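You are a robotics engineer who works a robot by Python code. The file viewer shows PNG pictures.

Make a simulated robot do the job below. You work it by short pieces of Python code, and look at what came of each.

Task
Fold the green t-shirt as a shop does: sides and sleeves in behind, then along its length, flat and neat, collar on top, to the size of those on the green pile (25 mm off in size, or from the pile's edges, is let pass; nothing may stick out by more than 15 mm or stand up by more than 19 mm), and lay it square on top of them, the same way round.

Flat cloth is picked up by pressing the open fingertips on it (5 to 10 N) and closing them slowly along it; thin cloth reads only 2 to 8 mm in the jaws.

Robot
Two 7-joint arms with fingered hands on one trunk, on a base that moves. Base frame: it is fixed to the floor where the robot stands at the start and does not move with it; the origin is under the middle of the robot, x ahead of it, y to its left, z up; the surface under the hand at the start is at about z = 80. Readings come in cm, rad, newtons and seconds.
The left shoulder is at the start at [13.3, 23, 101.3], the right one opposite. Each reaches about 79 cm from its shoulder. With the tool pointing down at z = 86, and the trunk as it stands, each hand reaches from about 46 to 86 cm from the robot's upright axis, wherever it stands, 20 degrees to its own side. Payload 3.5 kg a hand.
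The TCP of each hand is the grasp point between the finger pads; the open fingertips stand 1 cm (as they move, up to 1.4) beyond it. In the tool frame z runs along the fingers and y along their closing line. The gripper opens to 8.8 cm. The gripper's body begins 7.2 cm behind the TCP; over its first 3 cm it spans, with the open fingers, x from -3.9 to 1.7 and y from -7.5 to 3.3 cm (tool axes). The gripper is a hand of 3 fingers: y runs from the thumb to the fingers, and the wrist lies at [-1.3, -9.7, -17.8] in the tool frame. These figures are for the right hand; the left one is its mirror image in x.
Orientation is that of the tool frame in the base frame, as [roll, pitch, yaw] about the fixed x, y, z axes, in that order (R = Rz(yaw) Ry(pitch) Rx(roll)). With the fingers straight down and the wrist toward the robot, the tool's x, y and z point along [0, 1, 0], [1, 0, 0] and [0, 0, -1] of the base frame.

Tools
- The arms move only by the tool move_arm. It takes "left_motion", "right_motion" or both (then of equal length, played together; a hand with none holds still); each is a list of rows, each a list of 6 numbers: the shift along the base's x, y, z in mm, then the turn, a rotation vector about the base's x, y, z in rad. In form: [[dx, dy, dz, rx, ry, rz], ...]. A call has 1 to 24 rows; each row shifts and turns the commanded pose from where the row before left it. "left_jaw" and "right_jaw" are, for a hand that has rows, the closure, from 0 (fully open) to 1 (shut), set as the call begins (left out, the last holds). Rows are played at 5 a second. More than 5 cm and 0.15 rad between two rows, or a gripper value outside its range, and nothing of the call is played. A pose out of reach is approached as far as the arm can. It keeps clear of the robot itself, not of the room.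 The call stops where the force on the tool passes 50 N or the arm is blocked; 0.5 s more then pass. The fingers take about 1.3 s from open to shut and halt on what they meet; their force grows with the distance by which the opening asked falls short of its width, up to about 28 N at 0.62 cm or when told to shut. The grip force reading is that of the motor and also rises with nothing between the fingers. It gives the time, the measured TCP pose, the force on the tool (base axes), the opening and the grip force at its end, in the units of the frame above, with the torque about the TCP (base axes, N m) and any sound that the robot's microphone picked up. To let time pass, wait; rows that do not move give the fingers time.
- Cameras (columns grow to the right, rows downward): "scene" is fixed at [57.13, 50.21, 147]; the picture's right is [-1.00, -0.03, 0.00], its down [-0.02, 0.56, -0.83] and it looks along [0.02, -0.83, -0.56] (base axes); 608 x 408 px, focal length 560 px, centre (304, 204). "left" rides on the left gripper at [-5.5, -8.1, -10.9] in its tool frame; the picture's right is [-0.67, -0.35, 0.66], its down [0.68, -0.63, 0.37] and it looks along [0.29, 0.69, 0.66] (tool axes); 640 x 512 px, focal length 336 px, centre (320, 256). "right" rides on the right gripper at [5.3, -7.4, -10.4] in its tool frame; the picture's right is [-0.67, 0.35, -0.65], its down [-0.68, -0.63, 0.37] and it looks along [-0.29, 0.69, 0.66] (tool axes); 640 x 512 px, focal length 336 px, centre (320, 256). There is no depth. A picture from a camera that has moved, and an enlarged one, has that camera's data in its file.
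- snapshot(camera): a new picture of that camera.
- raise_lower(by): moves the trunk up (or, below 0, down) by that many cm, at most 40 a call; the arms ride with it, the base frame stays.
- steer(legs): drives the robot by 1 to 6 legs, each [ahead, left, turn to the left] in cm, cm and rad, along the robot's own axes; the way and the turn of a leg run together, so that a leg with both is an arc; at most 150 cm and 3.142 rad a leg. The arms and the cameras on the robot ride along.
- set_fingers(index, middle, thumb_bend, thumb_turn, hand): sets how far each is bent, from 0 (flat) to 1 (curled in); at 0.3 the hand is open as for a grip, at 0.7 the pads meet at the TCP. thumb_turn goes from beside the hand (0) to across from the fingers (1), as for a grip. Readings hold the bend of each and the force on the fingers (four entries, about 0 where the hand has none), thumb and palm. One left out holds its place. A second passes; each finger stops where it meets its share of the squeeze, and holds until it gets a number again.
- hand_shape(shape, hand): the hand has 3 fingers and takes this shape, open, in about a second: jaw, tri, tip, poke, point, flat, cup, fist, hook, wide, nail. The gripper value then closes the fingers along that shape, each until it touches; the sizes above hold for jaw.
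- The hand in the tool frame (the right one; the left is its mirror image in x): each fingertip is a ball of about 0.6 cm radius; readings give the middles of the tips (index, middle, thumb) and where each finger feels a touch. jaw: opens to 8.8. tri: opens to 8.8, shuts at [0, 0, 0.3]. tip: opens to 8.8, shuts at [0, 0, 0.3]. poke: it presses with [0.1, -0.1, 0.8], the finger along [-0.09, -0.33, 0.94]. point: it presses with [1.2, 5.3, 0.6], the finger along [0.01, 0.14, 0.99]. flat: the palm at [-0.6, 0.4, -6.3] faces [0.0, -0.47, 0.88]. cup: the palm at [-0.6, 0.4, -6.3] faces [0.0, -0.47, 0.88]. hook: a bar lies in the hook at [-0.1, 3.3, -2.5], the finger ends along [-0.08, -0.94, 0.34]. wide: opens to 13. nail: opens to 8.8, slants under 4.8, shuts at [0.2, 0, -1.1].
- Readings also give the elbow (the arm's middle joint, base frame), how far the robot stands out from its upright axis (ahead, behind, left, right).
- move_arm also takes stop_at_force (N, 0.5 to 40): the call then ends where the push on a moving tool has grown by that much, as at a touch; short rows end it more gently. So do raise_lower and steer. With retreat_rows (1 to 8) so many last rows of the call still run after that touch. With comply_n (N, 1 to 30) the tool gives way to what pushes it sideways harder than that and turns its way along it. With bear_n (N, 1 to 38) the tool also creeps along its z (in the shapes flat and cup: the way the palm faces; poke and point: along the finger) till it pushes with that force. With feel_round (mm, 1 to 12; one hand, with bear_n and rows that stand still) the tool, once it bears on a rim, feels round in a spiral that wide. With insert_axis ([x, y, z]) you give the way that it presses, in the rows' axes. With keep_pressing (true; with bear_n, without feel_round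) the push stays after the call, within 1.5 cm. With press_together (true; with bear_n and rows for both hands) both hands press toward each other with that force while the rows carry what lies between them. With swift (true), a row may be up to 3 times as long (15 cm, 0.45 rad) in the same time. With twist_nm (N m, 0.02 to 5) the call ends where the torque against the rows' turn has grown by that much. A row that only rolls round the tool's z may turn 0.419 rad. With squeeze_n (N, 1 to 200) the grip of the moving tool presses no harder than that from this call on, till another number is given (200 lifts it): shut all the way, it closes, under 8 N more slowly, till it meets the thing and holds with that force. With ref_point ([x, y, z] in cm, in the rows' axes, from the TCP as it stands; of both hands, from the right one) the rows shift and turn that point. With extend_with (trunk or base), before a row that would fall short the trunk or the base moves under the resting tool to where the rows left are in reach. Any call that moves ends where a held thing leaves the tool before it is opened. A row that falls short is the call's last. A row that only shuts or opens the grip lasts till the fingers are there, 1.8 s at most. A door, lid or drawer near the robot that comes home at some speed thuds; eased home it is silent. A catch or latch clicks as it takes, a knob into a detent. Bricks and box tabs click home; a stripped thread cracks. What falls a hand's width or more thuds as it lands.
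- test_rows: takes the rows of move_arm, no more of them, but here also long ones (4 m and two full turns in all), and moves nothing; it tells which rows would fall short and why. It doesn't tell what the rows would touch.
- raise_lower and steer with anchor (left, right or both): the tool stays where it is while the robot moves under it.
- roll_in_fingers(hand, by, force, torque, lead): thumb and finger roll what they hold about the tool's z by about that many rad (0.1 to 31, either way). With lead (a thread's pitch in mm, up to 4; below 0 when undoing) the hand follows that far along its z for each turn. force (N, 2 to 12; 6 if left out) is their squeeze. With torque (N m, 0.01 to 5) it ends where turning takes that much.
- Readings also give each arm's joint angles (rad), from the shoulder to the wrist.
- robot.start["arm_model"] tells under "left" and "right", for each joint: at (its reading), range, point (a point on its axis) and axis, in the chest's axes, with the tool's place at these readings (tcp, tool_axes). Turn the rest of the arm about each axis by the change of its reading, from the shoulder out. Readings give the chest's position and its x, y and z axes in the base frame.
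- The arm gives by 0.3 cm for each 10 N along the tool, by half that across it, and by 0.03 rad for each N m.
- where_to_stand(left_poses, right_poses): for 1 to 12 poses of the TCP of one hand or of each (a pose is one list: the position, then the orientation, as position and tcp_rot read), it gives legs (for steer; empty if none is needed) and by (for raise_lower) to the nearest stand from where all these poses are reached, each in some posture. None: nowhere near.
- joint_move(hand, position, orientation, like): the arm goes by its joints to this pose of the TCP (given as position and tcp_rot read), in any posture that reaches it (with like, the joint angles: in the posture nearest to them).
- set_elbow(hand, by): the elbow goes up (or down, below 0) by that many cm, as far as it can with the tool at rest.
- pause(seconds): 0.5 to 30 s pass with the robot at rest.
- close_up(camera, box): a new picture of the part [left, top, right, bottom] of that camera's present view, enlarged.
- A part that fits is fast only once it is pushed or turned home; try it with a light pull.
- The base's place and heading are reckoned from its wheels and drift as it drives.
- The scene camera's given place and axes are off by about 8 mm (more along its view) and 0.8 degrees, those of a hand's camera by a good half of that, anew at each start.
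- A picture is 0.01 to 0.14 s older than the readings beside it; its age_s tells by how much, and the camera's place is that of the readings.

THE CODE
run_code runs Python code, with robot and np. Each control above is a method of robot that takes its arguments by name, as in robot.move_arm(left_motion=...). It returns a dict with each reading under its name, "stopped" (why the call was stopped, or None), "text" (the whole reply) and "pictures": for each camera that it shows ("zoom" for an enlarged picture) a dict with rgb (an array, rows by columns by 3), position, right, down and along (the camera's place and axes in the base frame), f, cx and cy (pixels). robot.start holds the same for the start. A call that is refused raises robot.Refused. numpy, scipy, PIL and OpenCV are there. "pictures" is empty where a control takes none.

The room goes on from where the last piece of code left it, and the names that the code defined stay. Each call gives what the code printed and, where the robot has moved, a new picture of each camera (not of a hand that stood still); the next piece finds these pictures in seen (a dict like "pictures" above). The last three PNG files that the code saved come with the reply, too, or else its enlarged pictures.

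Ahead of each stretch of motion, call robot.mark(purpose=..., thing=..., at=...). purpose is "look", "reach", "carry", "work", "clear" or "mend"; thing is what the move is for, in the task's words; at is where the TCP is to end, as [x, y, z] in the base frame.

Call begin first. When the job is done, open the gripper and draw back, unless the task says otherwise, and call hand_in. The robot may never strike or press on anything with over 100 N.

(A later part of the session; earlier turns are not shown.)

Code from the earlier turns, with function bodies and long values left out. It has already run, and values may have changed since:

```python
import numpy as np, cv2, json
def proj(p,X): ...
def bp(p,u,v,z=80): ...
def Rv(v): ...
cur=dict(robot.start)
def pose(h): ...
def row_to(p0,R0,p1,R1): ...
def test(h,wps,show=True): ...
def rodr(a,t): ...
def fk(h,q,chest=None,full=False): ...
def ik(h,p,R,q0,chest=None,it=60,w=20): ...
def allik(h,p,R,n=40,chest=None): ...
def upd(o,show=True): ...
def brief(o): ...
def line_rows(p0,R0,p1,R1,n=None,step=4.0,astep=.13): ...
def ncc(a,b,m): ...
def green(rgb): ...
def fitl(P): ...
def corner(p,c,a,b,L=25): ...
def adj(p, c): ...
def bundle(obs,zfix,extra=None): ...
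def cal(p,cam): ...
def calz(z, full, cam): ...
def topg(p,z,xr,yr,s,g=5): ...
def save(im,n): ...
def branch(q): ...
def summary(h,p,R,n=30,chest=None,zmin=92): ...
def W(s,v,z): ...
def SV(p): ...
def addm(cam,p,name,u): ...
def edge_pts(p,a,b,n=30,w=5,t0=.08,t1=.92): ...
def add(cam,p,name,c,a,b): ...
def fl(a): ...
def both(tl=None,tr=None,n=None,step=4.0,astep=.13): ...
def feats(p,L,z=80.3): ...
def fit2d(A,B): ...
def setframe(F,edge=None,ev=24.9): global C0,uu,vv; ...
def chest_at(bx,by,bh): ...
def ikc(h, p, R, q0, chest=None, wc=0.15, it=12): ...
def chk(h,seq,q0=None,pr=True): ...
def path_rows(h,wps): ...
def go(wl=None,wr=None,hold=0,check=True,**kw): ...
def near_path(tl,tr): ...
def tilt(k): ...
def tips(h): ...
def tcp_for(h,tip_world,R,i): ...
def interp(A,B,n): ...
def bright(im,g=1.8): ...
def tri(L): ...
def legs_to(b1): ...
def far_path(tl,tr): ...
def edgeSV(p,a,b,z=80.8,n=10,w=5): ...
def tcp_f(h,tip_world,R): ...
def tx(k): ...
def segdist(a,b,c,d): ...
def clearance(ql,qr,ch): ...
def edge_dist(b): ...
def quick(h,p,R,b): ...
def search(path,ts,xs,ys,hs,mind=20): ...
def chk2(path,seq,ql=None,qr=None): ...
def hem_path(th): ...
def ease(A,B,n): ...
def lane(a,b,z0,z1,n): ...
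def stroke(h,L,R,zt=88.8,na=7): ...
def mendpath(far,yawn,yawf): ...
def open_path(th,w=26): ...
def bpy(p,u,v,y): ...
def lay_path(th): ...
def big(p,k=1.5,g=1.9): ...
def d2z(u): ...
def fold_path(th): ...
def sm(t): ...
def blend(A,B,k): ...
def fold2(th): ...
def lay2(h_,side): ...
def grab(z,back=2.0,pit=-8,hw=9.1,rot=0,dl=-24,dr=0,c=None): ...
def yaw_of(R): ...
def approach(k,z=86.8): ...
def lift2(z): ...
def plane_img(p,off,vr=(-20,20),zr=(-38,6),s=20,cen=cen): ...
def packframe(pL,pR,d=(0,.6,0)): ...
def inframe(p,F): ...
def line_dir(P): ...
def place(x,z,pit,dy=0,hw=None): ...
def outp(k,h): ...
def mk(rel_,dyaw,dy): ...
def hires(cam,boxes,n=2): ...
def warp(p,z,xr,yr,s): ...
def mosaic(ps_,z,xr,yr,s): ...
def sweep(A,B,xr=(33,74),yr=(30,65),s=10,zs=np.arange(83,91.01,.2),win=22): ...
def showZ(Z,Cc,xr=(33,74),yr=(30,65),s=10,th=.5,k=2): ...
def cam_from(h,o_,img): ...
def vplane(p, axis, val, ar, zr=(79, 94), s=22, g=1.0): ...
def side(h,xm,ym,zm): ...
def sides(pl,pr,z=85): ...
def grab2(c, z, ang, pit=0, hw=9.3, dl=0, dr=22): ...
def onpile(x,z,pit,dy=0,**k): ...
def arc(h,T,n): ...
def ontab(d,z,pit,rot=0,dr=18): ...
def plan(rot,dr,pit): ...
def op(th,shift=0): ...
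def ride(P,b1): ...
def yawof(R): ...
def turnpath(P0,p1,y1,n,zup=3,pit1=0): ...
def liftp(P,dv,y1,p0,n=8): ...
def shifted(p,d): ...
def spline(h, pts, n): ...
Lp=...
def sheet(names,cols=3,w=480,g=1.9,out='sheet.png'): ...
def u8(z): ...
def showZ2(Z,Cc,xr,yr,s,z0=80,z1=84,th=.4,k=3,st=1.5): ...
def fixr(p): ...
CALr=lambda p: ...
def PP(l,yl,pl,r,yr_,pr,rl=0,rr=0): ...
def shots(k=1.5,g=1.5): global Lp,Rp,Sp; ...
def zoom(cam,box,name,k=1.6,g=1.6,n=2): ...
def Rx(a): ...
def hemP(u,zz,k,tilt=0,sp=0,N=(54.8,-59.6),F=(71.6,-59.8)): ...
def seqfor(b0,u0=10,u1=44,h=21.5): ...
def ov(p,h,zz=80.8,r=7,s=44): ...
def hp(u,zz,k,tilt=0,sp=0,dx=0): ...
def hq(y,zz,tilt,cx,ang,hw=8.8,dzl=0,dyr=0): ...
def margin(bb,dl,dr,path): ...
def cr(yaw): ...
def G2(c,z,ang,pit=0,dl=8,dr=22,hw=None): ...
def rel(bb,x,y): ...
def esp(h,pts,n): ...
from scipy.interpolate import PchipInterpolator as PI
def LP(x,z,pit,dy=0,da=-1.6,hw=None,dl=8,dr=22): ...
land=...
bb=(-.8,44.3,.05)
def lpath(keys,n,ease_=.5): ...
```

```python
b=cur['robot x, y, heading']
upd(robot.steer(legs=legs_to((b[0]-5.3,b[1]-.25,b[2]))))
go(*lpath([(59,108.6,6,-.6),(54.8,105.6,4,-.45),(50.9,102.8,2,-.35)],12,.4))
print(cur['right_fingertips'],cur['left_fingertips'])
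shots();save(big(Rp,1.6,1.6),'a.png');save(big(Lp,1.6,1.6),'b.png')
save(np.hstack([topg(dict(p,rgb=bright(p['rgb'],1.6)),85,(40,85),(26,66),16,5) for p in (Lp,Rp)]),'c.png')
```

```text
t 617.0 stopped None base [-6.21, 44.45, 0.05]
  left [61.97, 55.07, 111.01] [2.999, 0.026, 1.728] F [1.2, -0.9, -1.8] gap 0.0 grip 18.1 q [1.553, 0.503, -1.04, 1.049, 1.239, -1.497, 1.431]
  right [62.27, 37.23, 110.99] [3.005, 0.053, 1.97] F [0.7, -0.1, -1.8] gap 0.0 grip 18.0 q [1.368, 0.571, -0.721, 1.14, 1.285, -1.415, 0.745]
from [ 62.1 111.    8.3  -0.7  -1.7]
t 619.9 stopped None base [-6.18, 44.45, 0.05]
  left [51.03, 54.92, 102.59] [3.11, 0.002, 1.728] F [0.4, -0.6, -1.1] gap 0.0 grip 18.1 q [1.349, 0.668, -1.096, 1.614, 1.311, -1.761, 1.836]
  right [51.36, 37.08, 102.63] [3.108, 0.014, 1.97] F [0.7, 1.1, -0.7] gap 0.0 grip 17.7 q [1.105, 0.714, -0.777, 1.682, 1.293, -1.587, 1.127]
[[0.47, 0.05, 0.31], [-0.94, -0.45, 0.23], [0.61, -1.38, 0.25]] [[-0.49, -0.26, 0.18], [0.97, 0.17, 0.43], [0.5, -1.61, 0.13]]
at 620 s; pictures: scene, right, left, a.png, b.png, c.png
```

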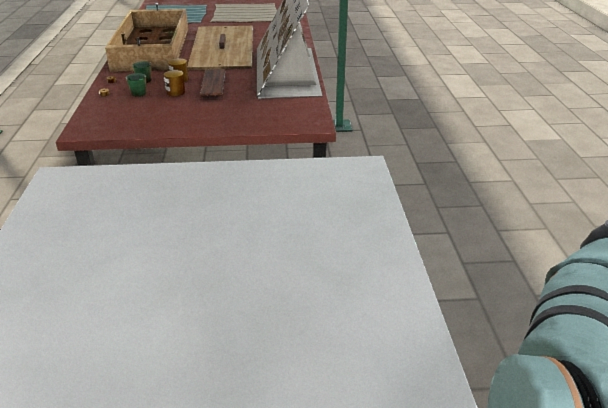

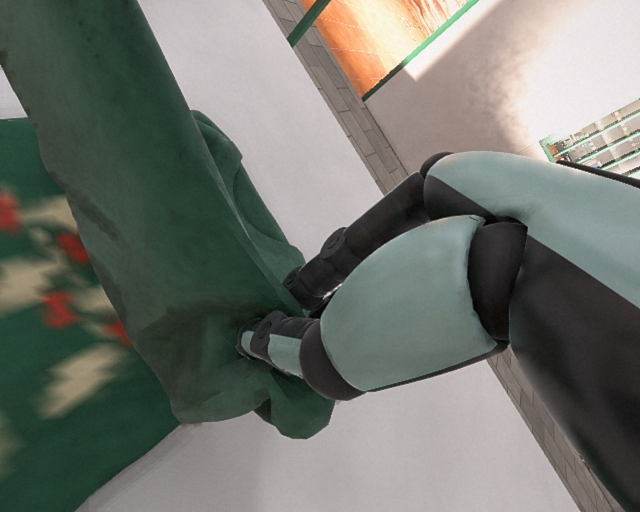

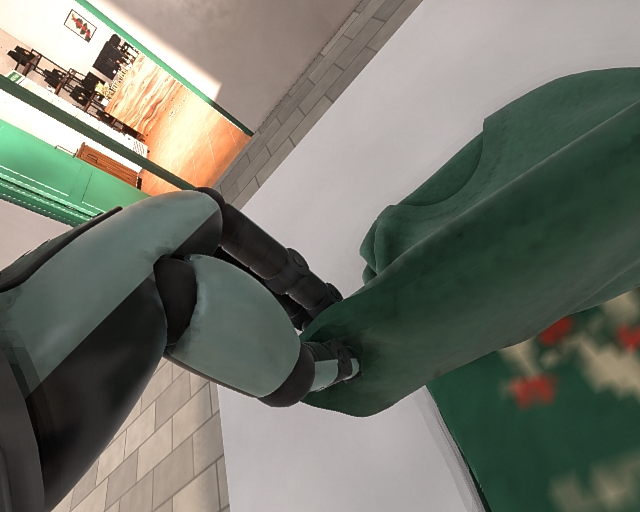

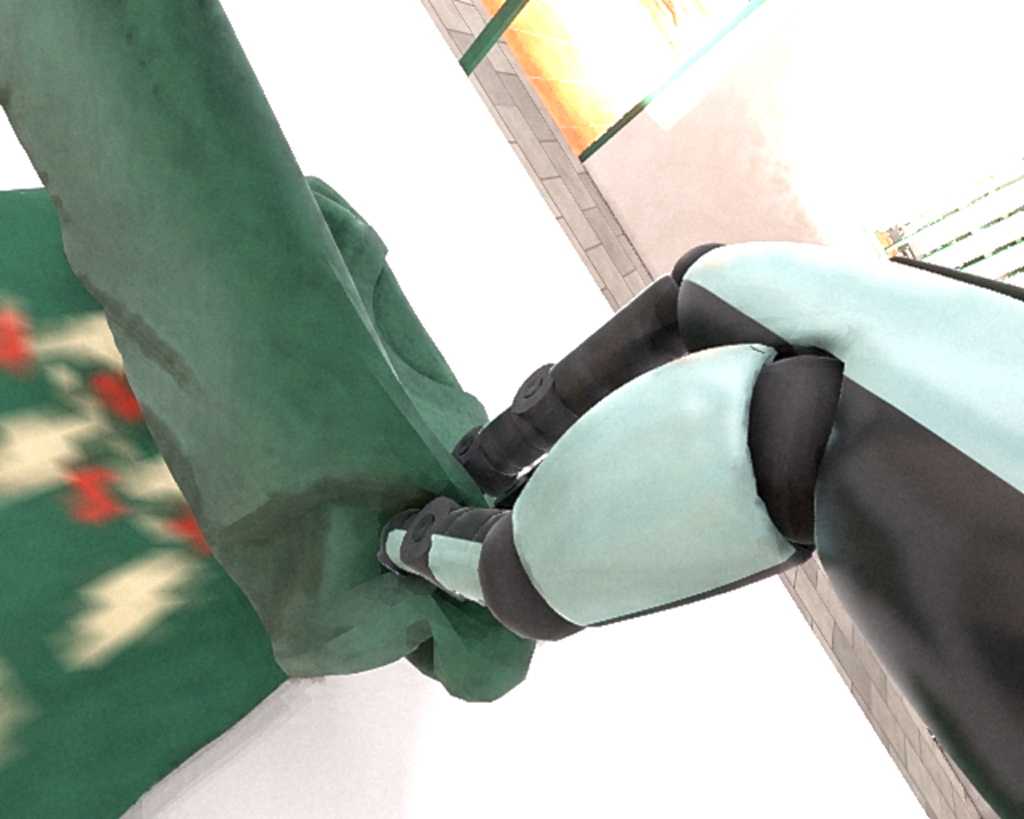

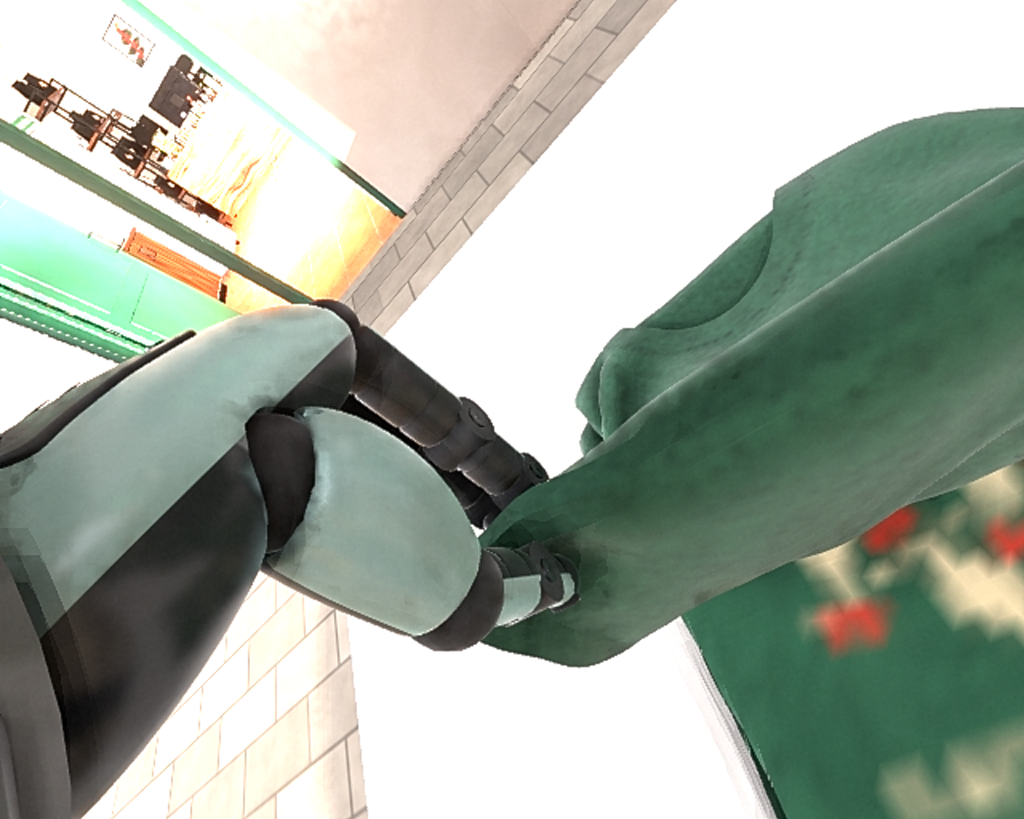

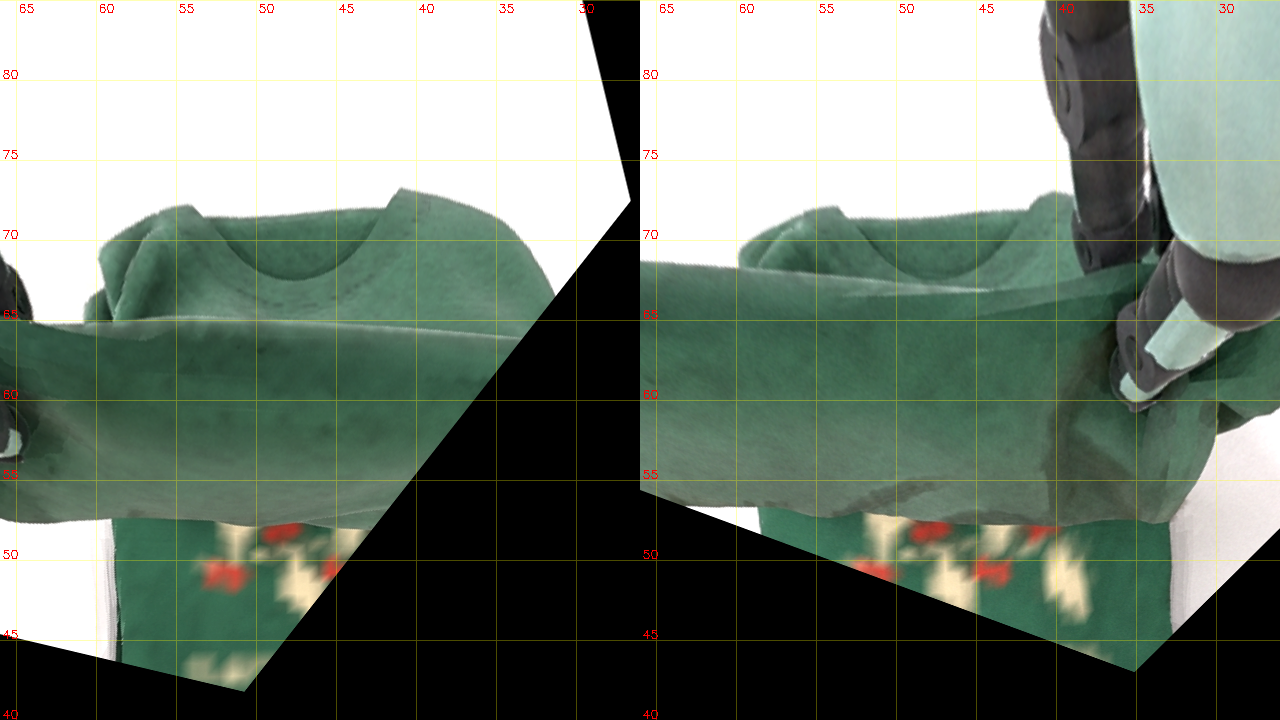

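```python
go(*lpath([(49.7,102.3,2,-.35),(48.2,101,2,-.35),(46.7,99.2,2,-.35),(45.3,97.5,3,-.35)],8,.4))
print(cur['right_fingertips'],cur['left_fingertips'])
shots();save(big(Rp,1.6,1.6),'a.png');save(big(Lp,1.6,1.6),'b.png')
save(np.hstack([topg(dict(p,rgb=bright(p['rgb'],1.6)),85.3,(35,80),(26,66),16,5) for p in (Lp,Rp)]),'c.png')
```

```text
from [ 51.2 102.6   1.8  -0.4  -1.6]
t 625.0 stopped None base [-6.18, 44.45, 0.05]
  left [45.14, 54.66, 97.54] [3.088, 0.009, 1.727] F [-0.2, 0.5, -1.5] gap 0.0 grip 17.7 q [1.239, 0.717, -1.183, 1.866, 1.204, -1.815, 2.061]
  right [45.47, 36.86, 97.5] [3.1, 0.016, 1.975] F [0.4, 0.7, -0.5] gap 0.0 grip 17.9 q [0.941, 0.761, -0.826, 1.922, 1.152, -1.587, 1.269]
[[0.47, 0.05, 0.31], [-0.94, -0.45, 0.23], [0.6, -1.33, 0.23]] [[-0.49, -0.26, 0.18], [0.97, 0.17, 0.43], [0.5, -1.61, 0.13]]
at 625 s; pictures: scene, right, left, a.png, b.png, c.png
```

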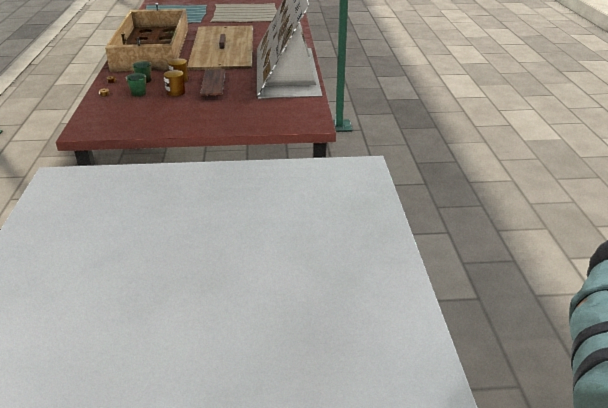

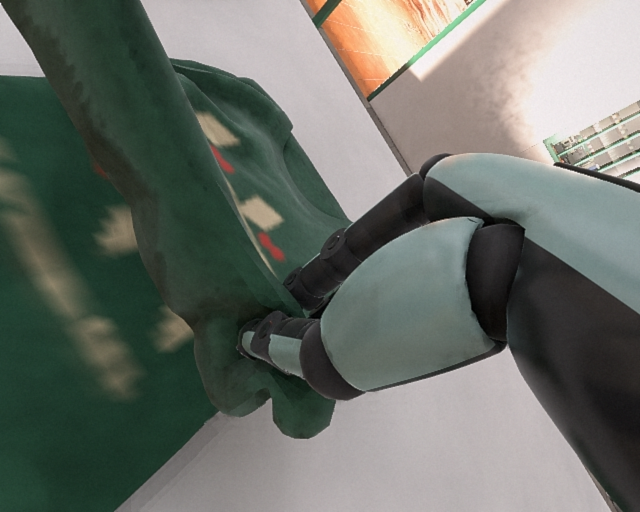

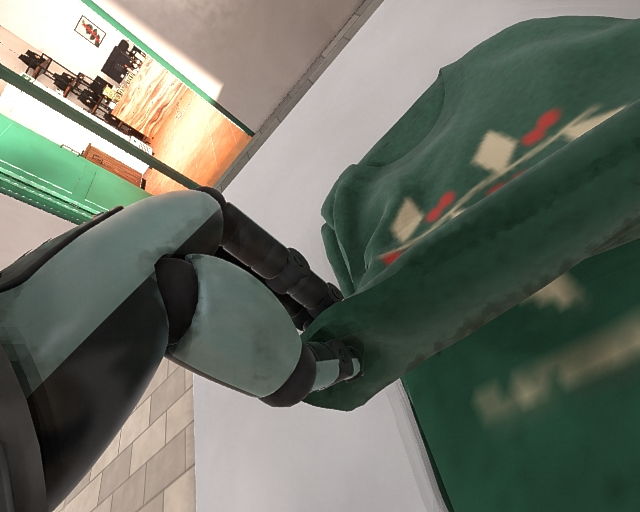

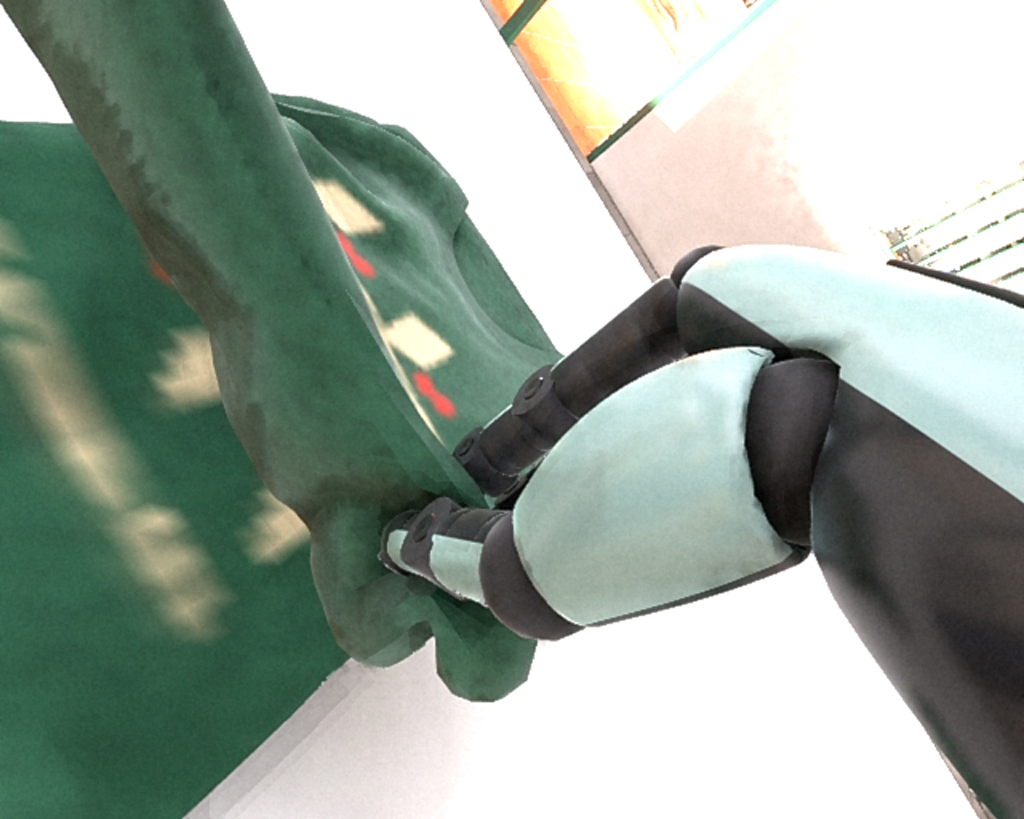

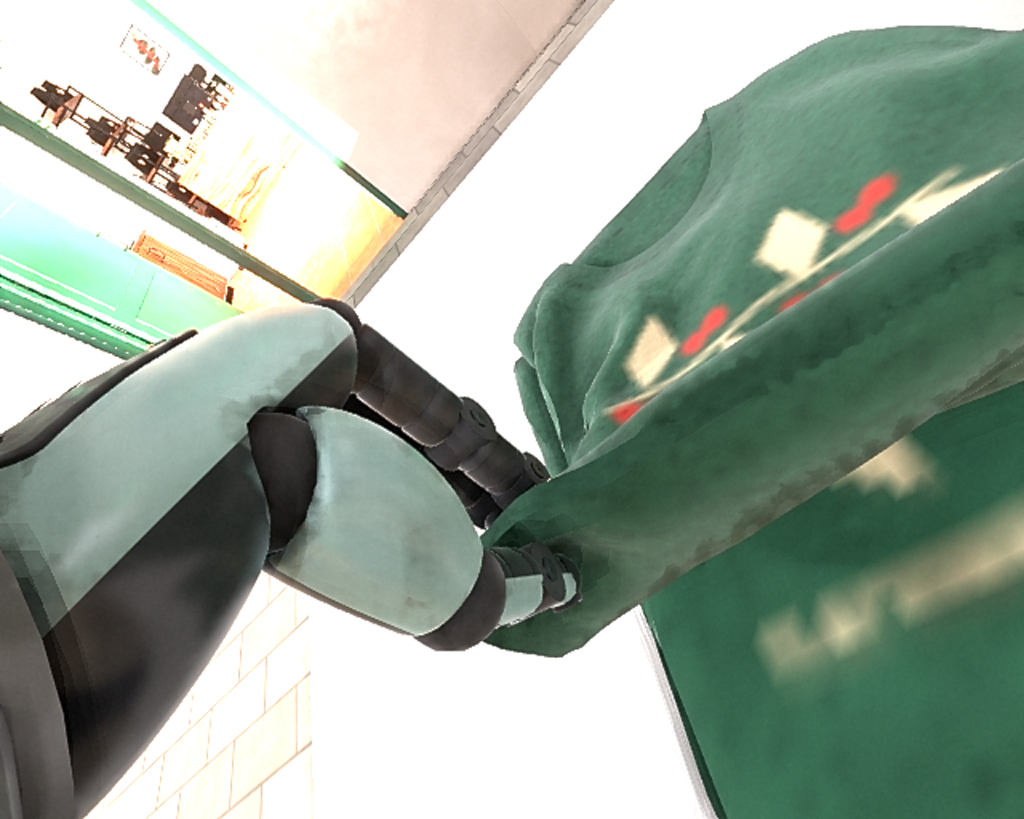

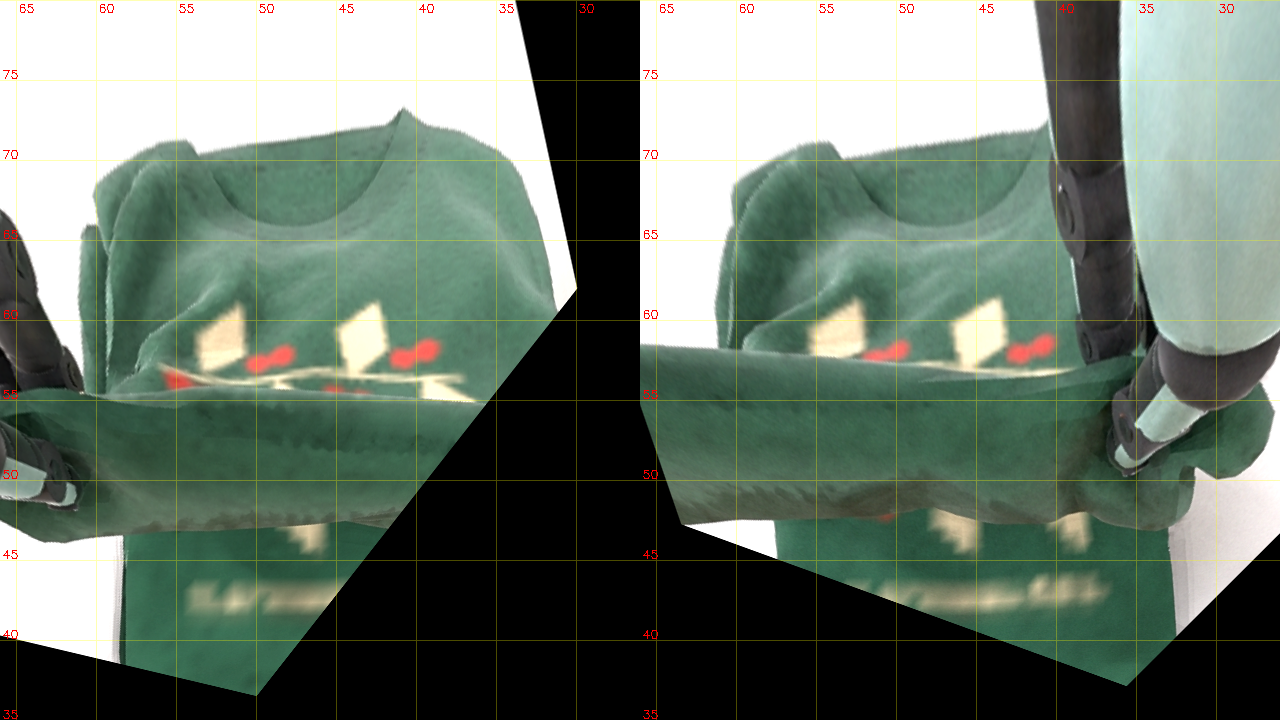

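```python
LA=hires('left',[[300,10,560,218],[400,0,640,192],[300,130,520,306]],5)
RA=[fixr(q) for q in hires('right',[[150,40,400,240],[170,140,400,324]],5)]
print('collar L',tri([(Lp,np.array((563,264))/1.6),(Rp,np.array((467,203))/1.6)]))
for a,b_ in [((787,208),(413,312)),((653,315),(330,178)),((893,175),(455,415)),((722,307),(373,275))]:
    print(tri([(Lp,np.array(a)/1.6),(Rp,np.array(b_)/1.6)]))
xr,yr=(53,76),(30,63)
Zm,Cc=sweep(RA,LA,xr,yr,12,np.arange(83.6,90.01,.2),22)
save(showZ2(Zm,Cc,xr,yr,12,84,90,.3,3,1.5),'a.png')
```

```text
collar L (array([71.60782091, 54.31453753, 84.84383446]), [0.0, 0.0])
(array([53.21524322, 44.04153967, 92.19611047]), [0.42, 0.42])
(array([52.13697251, 49.81600155, 92.98348794]), [0.58, 0.58])
(array([55.47627507, 39.74870192, 88.50739647]), [0.12, 0.12])
(array([55.47649097, 47.72083399, 88.26771775]), [0.06, 0.06])
at 631 s; pictures: a.png
```

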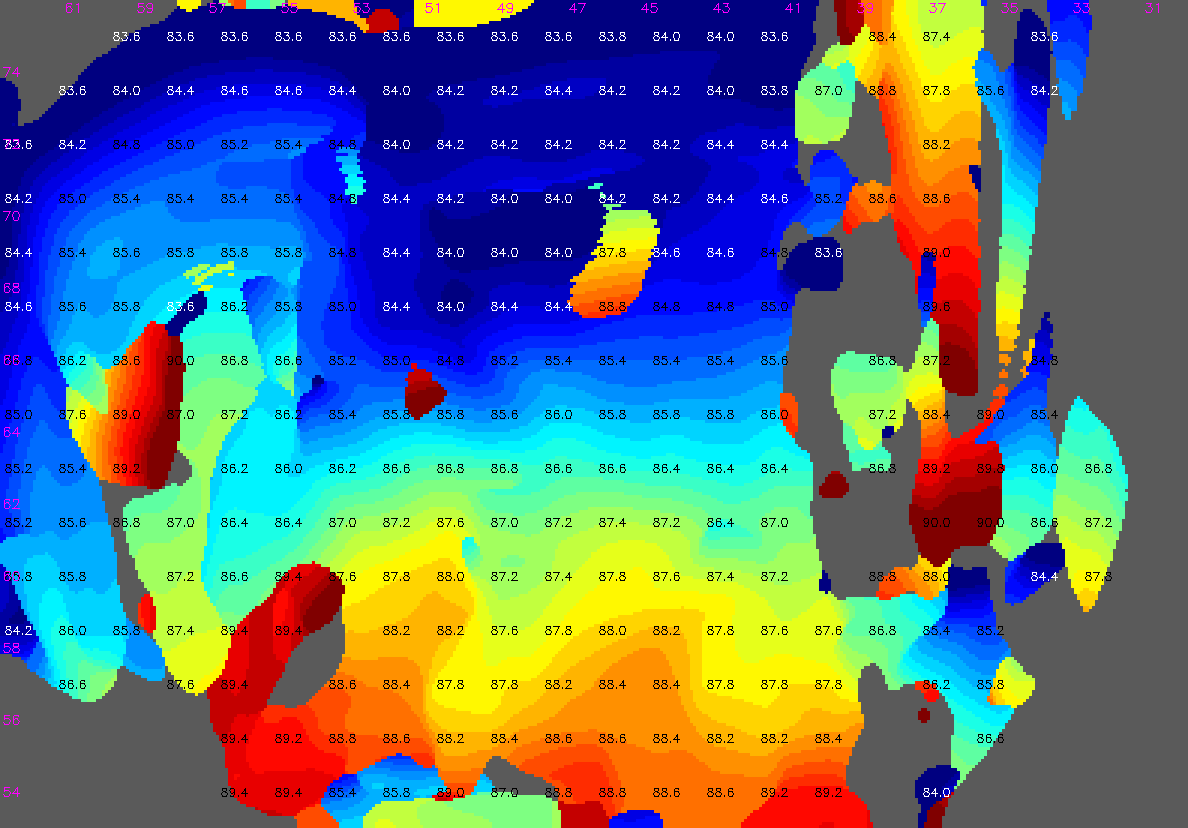

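```python
go(*lpath([(43.8,95.6,5,-.4,-1.9),(42,93,8,-.45,-2.2),(40.5,90.6,11,-.5,-2.4)],7,.4))
print(cur['right_fingertips'],cur['left_fingertips'])
shots();save(big(Rp,1.6,1.6),'a.png');save(big(Lp,1.6,1.6),'b.png')
save(np.hstack([topg(dict(p,rgb=bright(p['rgb'],1.6)),84.7,(33,78),(26,66),16,5) for p in (Lp,Rp)]),'c.png')
```

```text
from [45.3 97.5  3.1 -0.3 -1.6]
t 635.2 stopped None base [-6.18, 44.45, 0.05]
  left [40.42, 54.24, 90.57] [2.953, 0.029, 1.715] F [0.6, -0.2, -0.9] gap 0.0 grip 18.2 q [1.051, 0.689, -1.312, 2.004, 0.84, -1.845, 2.251]
  right [40.53, 36.52, 90.58] [2.961, 0.07, 1.954] F [0.6, 0.3, 0.0] gap 0.0 grip 17.8 q [0.684, 0.75, -0.918, 2.087, 0.688, -1.491, 1.36]
[[0.47, 0.25, 0.39], [-0.94, -0.45, 0.23], [0.6, -1.33, 0.23]] [[-0.49, -0.26, 0.18], [0.97, 0.17, 0.43], [0.5, -1.61, 0.13]]
at 636 s; pictures: scene, right, left, a.png, b.png, c.png
```

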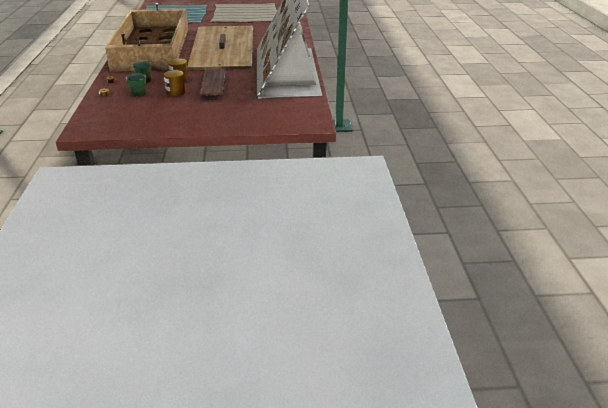

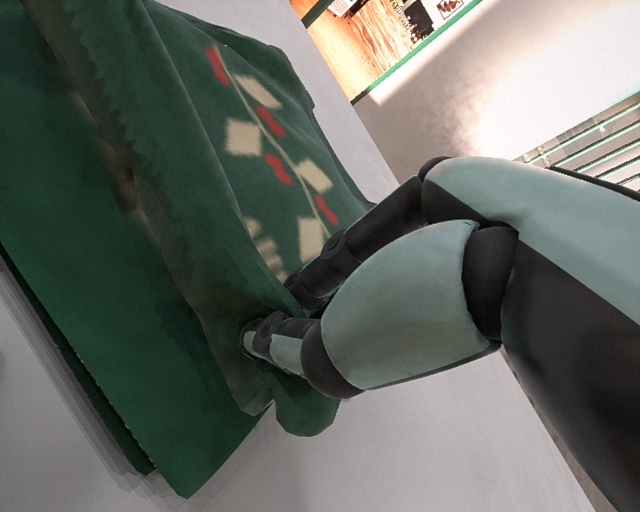

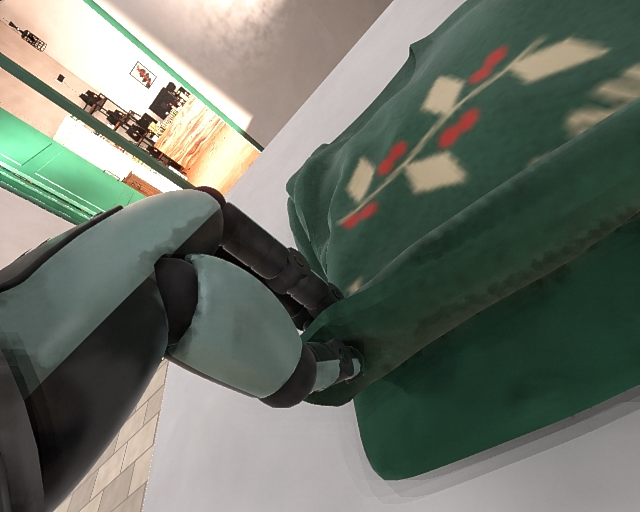

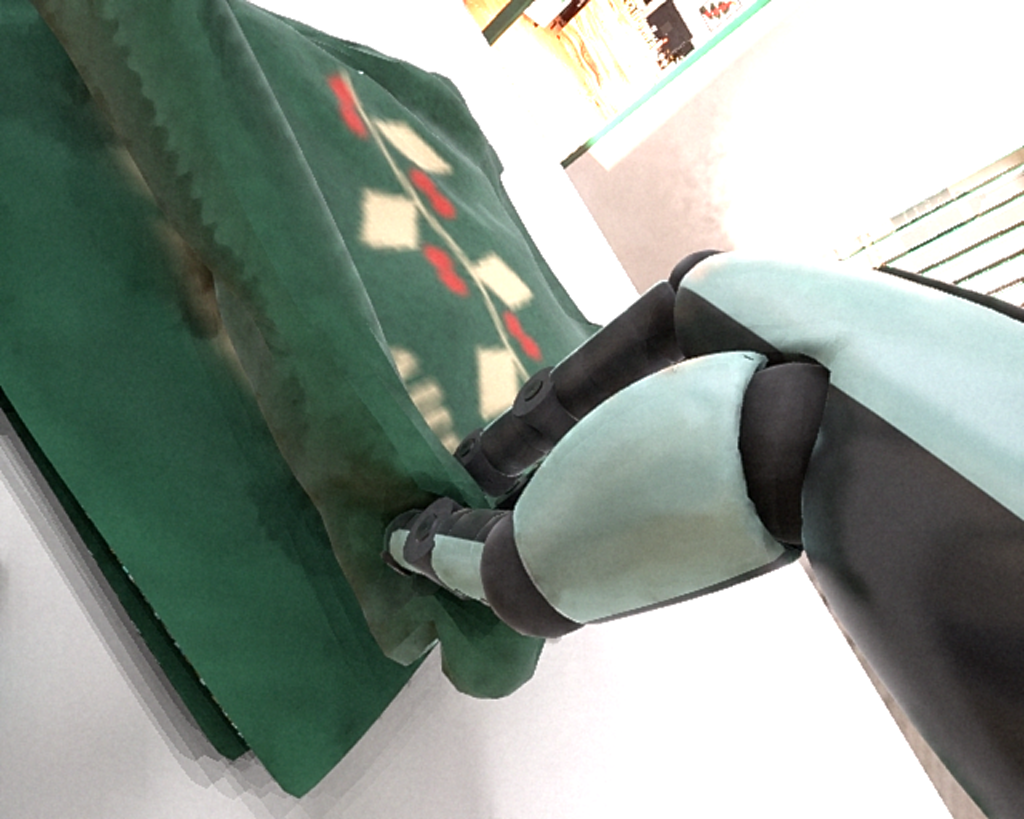

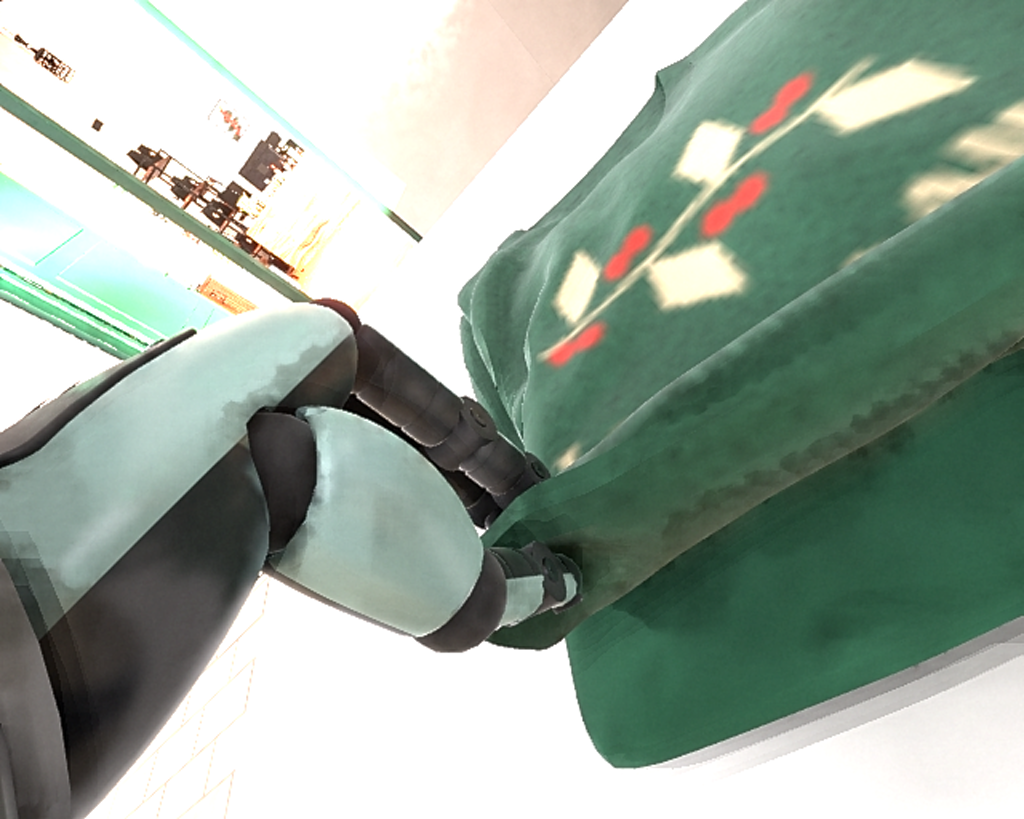

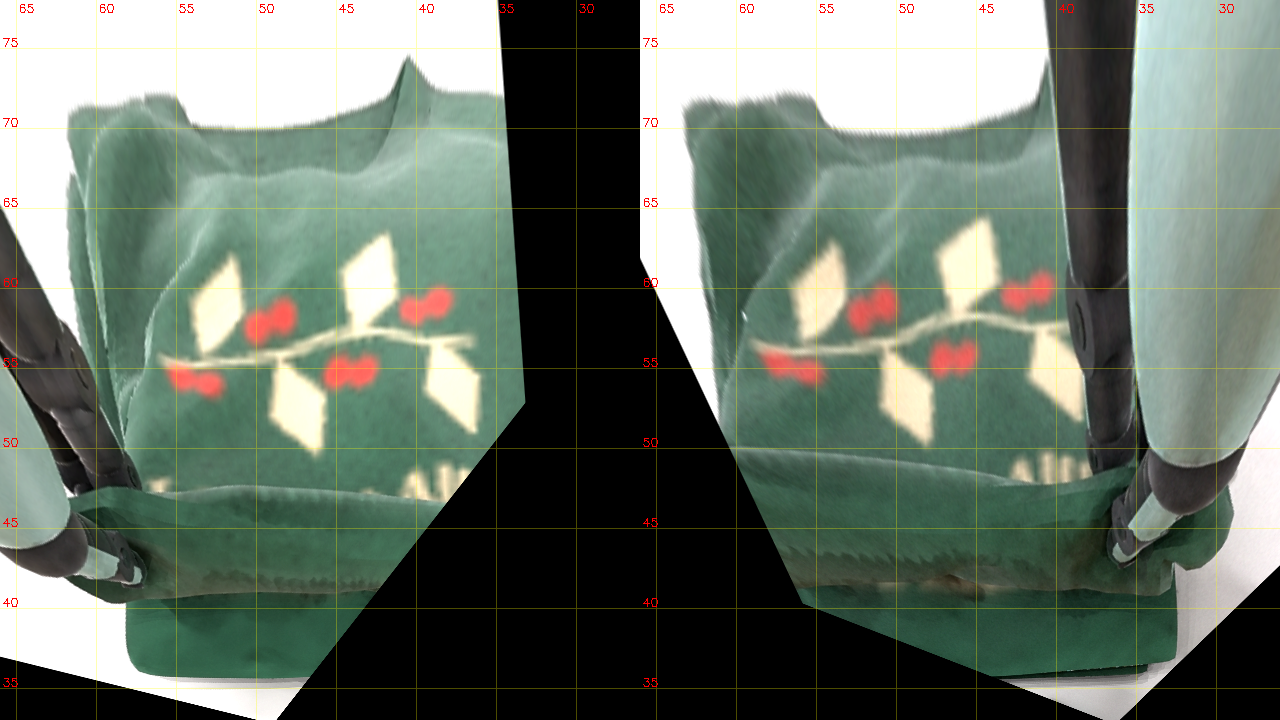

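```python
import inspect
print(pose('left')[0],pose('right')[0])
print(LP(38.1,86,32,-.5,-2.5))
```

```text
[40.42 54.24 90.57] [40.53 36.52 90.58]
{'left': (array([38.0689332 , 54.15012081, 86.        ]), array([[-0.12148144,  0.83930403,  0.52991604],
       [ 0.98985005,  0.14210368,  0.00184976],
       [-0.07375051,  0.52476213, -0.8480481 ]])), 'right': (array([38.1310668 , 36.35022926, 86.        ]), array([[-0.32091895,  0.78498409,  0.52991604],
       [ 0.92606928,  0.377349  ,  0.00184976],
       [-0.19851125,  0.49133259, -0.8480481 ]]))}
at 636 s; pictures: none, as the robot has not moved
```

```python
robot.mark(purpose='carry',thing='green t-shirt',at=[38.1,45.3,86.0])
r=go(*lpath([(39.3,87.8,24,-.5,-2.5),(38.2,86.1,32,-.5,-2.5)],10,.6))
print(r['text'][:900])
shots()
save(bright(Lp['rgb']),'l.png') if False else None
```

```text
from [40.5 90.6 10.9 -0.5 -2.3]
t 638.3 stopped None base [-6.17, 44.45, 0.05]
  left [38.09, 54.16, 86.23] [2.59, 0.073, 1.699] F [0.9, -1.6, 3.1] gap 0.0 grip 18.3 q [0.873, 0.621, -1.518, 1.97, 0.239, -1.922, 2.499]
  right [38.25, 36.35, 86.24] [2.615, 0.202, 1.907] F [1.1, 1.4, 3.5] gap 0.0 grip 17.9 q [0.452, 0.714, -1.075, 2.07, -0.124, -1.278, 1.497]
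time_s: 638.3
left_position: [38.09, 54.16, 86.23]
left_tcp_rot: [2.59, 0.073, 1.699]
left_force: [0.9, -1.6, 3.1]
left_moment: [0.19, -0.13, 0.18]
left_finger_gap: 0.0
left_grip_force: 18.3
left_shape: jaw
left_bend: [0.72, 0.71, 0.62, 1.0]
left_finger forces: [0.0, 0.0, 0.0, 0.0, 0.0, 0.0]
left_fingertips: [[-0.49, -0.26, 0.18], [0.91, 0.04, 0.53], [0.38, -1.64, 0.13]]
left_joint angles: [0.873, 0.621, -1.518, 1.97, 0.239, -1.922, 2.499]
left_elbow: [18.0, 81.5, 104.2]
right_position: [38.25, 36.35, 86.24]
right_tcp_rot: [2.615, 0.202, 1.907]
right_force: [1.1, 1.4, 3.5]
right_moment: [-0.09, -0.09, -0.15]
right_finger_gap: 0.0
right_grip_force: 17.9
right_shape: jaw
right_bend: [0.7, 0.73, 0.65, 0.98]
right_finger forces: [0.0, 0.1, 0.0, 0.0, 0.0, 0.0]
right_fingertips: [[0.47, 0.25, 0.39], [-1.02, -0.3, 0.17], [0.6, -1.33, 0.23]]
right_joint angles: [0.452, 0.714, -1.075, 2.07, -0.12
at 638 s; pictures: scene, right, left
```

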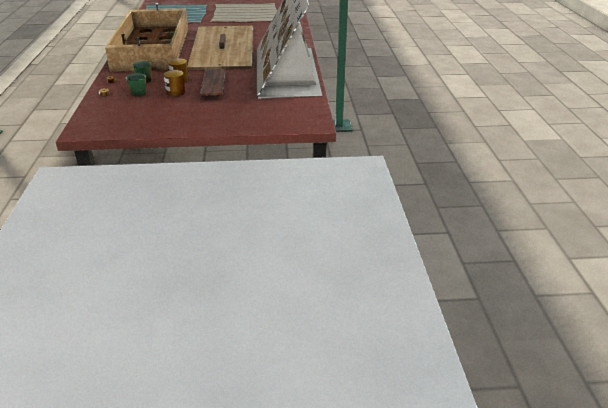

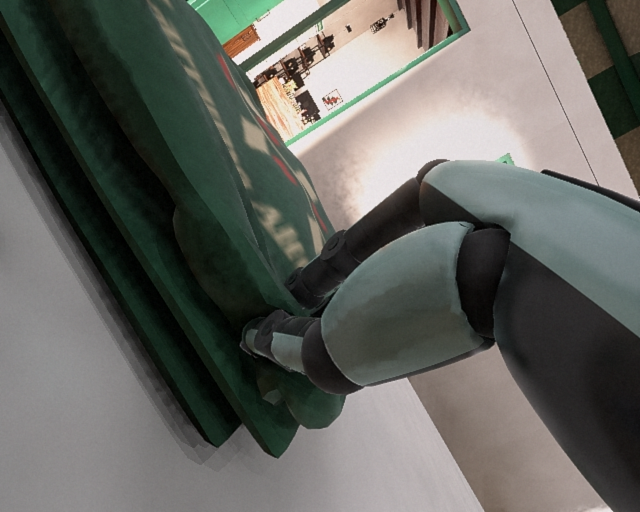

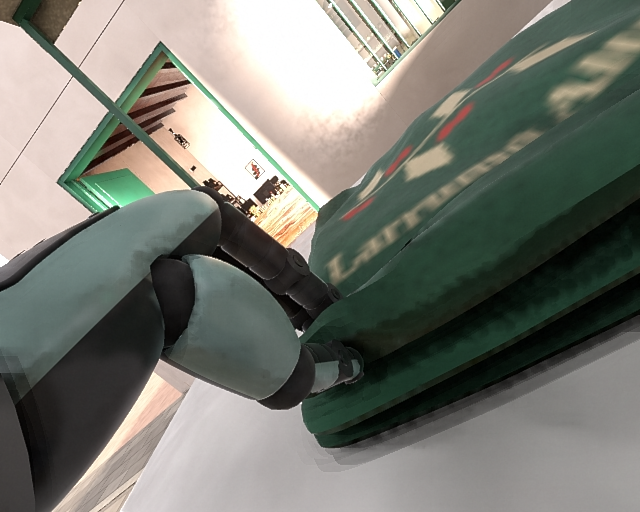

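```python
shots()
print(pose('left')[0],pose('right')[0]); print(tips('left'),tips('right'))
print(Lp['position'],Rp['position'])
```

```text
[38.09 54.16 86.23] [38.25 36.35 86.24]
[[38.02911261 53.63811859 85.97695351]
 [38.28722979 55.06885779 85.73434092]
 [36.73284854 54.29582885 85.23471591]] [[38.50116431 36.88057239 85.9384881 ]
 [38.43518915 35.29291573 86.1529493 ]
 [37.137166   36.39943498 85.26997079]]
[26.24328424 47.40520294 91.7629934 ] [25.66768656 37.9611712  90.32191526]
at 638 s; pictures: none, as the robot has not moved
```

```python
save(big(Lp,1.6,2.0),'l.png');save(big(Rp,1.6,2.2),'r.png')
# project the pile's near edge and reference lines
for nm,p in (('L',Lp),('R',Rp)):
    for q in ([36.2,58.3,84.2],[36.7,32.4,84.2],[36,45,84.2],[36,45,86]):
        print(nm,q,np.round(proj(p,np.array(q)),0))
```

```text
Traceback (most recent call last):
  File "code326", line 5, in <module>
    print(nm,q,np.round(proj(p,np.array(q)),0))
               ~~~~~~~~^^^^^^^^^^^^^^^^^^^^^^^
ValueError: setting an array element with a sequence. The requested array has an inhomogeneous shape after 1 dimensions. The detected shape was (2,) + inhomogeneous part.
at 638 s; pictures: l.png, r.png
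```

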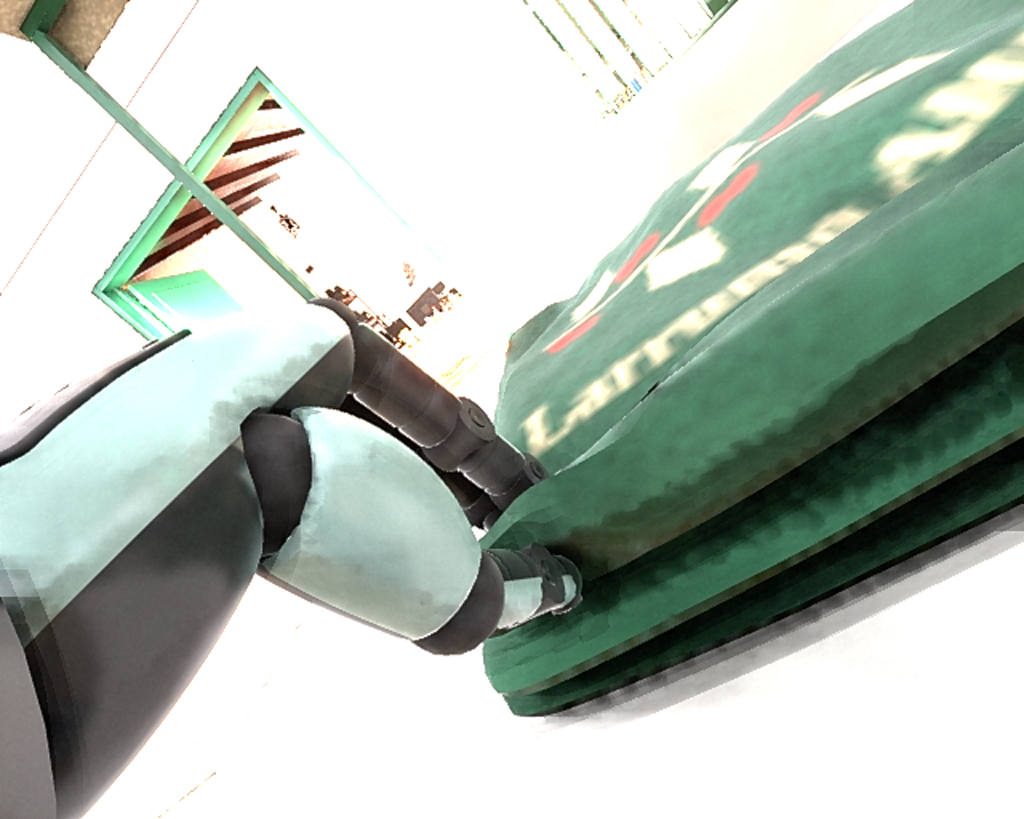

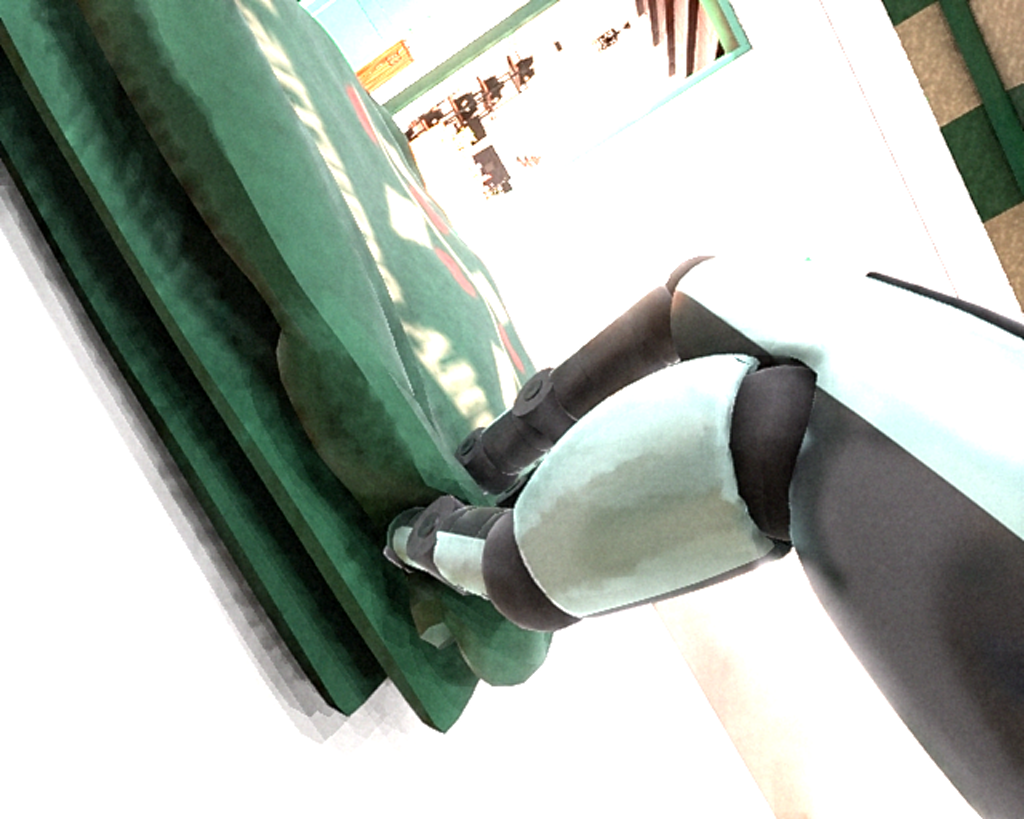

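```python
for nm,p,uv,zs in (('R pile top corner',Rp,(445,730),(82.5,83,83.5,84)),('R pile low corner',Rp,(348,715),(80.3,81,81.5)),('R fold corner',Rp,(500,683),(84.5,85,85.5,86)),('R fold corner side',Rp,(548,650),(84.5,85,85.5,86)),
   ('R fold mid',Rp,(120,100),(85,85.5,86,86.5)),('R pile mid',Rp,(60,190),(82.5,83,83.5,84)),
   ('L pile top corner',Lp,(497,690),(82.5,83,83.5,84)),('L pile low corner',Lp,(518,713),(80.3,81,81.5))):
    print(nm,[tuple(np.round(bp(p,uv[0]/1.6,uv[1]/1.6,z),1)) for z in zs])
```

```text
R pile top corner [(np.float64(38.6), np.float64(31.6), np.float64(82.5)), (np.float64(37.8), np.float64(32.0), np.float64(83.0)), (np.float64(37.0), np.float64(32.4), np.float64(83.5)), (np.float64(36.1), np.float64(32.8), np.float64(84.0))]
R pile low corner [(np.float64(38.6), np.float64(33.0), np.float64(80.3)), (np.float64(37.7), np.float64(33.4), np.float64(81.0)), (np.float64(37.0), np.float64(33.6), np.float64(81.5))]
R fold corner [(np.float64(38.5), np.float64(32.1), np.float64(84.5)), (np.float64(37.4), np.float64(32.6), np.float64(85.0)), (np.float64(36.3), np.float64(33.1), np.float64(85.5)), (np.float64(35.2), np.float64(33.6), np.float64(86.0))]
R fold corner side [(np.float64(43.1), np.float64(30.3), np.float64(84.5)), (np.float64(41.6), np.float64(31.0), np.float64(85.0)), (np.float64(40.1), np.float64(31.6), np.float64(85.5)), (np.float64(38.6), np.float64(32.3), np.float64(86.0))]
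R fold mid [(np.float64(35.3), np.float64(46.9), np.float64(85.0)), (np.float64(34.4), np.float64(46.1), np.float64(85.5)), (np.float64(33.5), np.float64(45.2), np.float64(86.0)), (np.float64(32.6), np.float64(44.4), np.float64(86.5))]
R pile mid [(np.float64(35.9), np.float64(46.7), np.float64(82.5)), (np.float64(35.2), np.float64(46.2), np.float64(83.0)), (np.float64(34.6), np.float64(45.6), np.float64(83.5)), (np.float64(33.9), np.float64(45.0), np.float64(84.0))]
L pile top corner [(np.float64(37.4), np.float64(59.1), np.float64(82.5)), (np.float64(36.8), np.float64(58.5), np.float64(83.0)), (np.float64(36.2), np.float64(57.8), np.float64(83.5)), (np.float64(35.6), np.float64(57.2), np.float64(84.0))]
L pile low corner [(np.float64(38.5), np.float64(60.5), np.float64(80.3)), (np.float64(37.8), np.float64(59.7), np.float64(81.0)), (np.float64(37.3), np.float64(59.1), np.float64(81.5))]
at 638 s; pictures: none, as the robot has not moved
```

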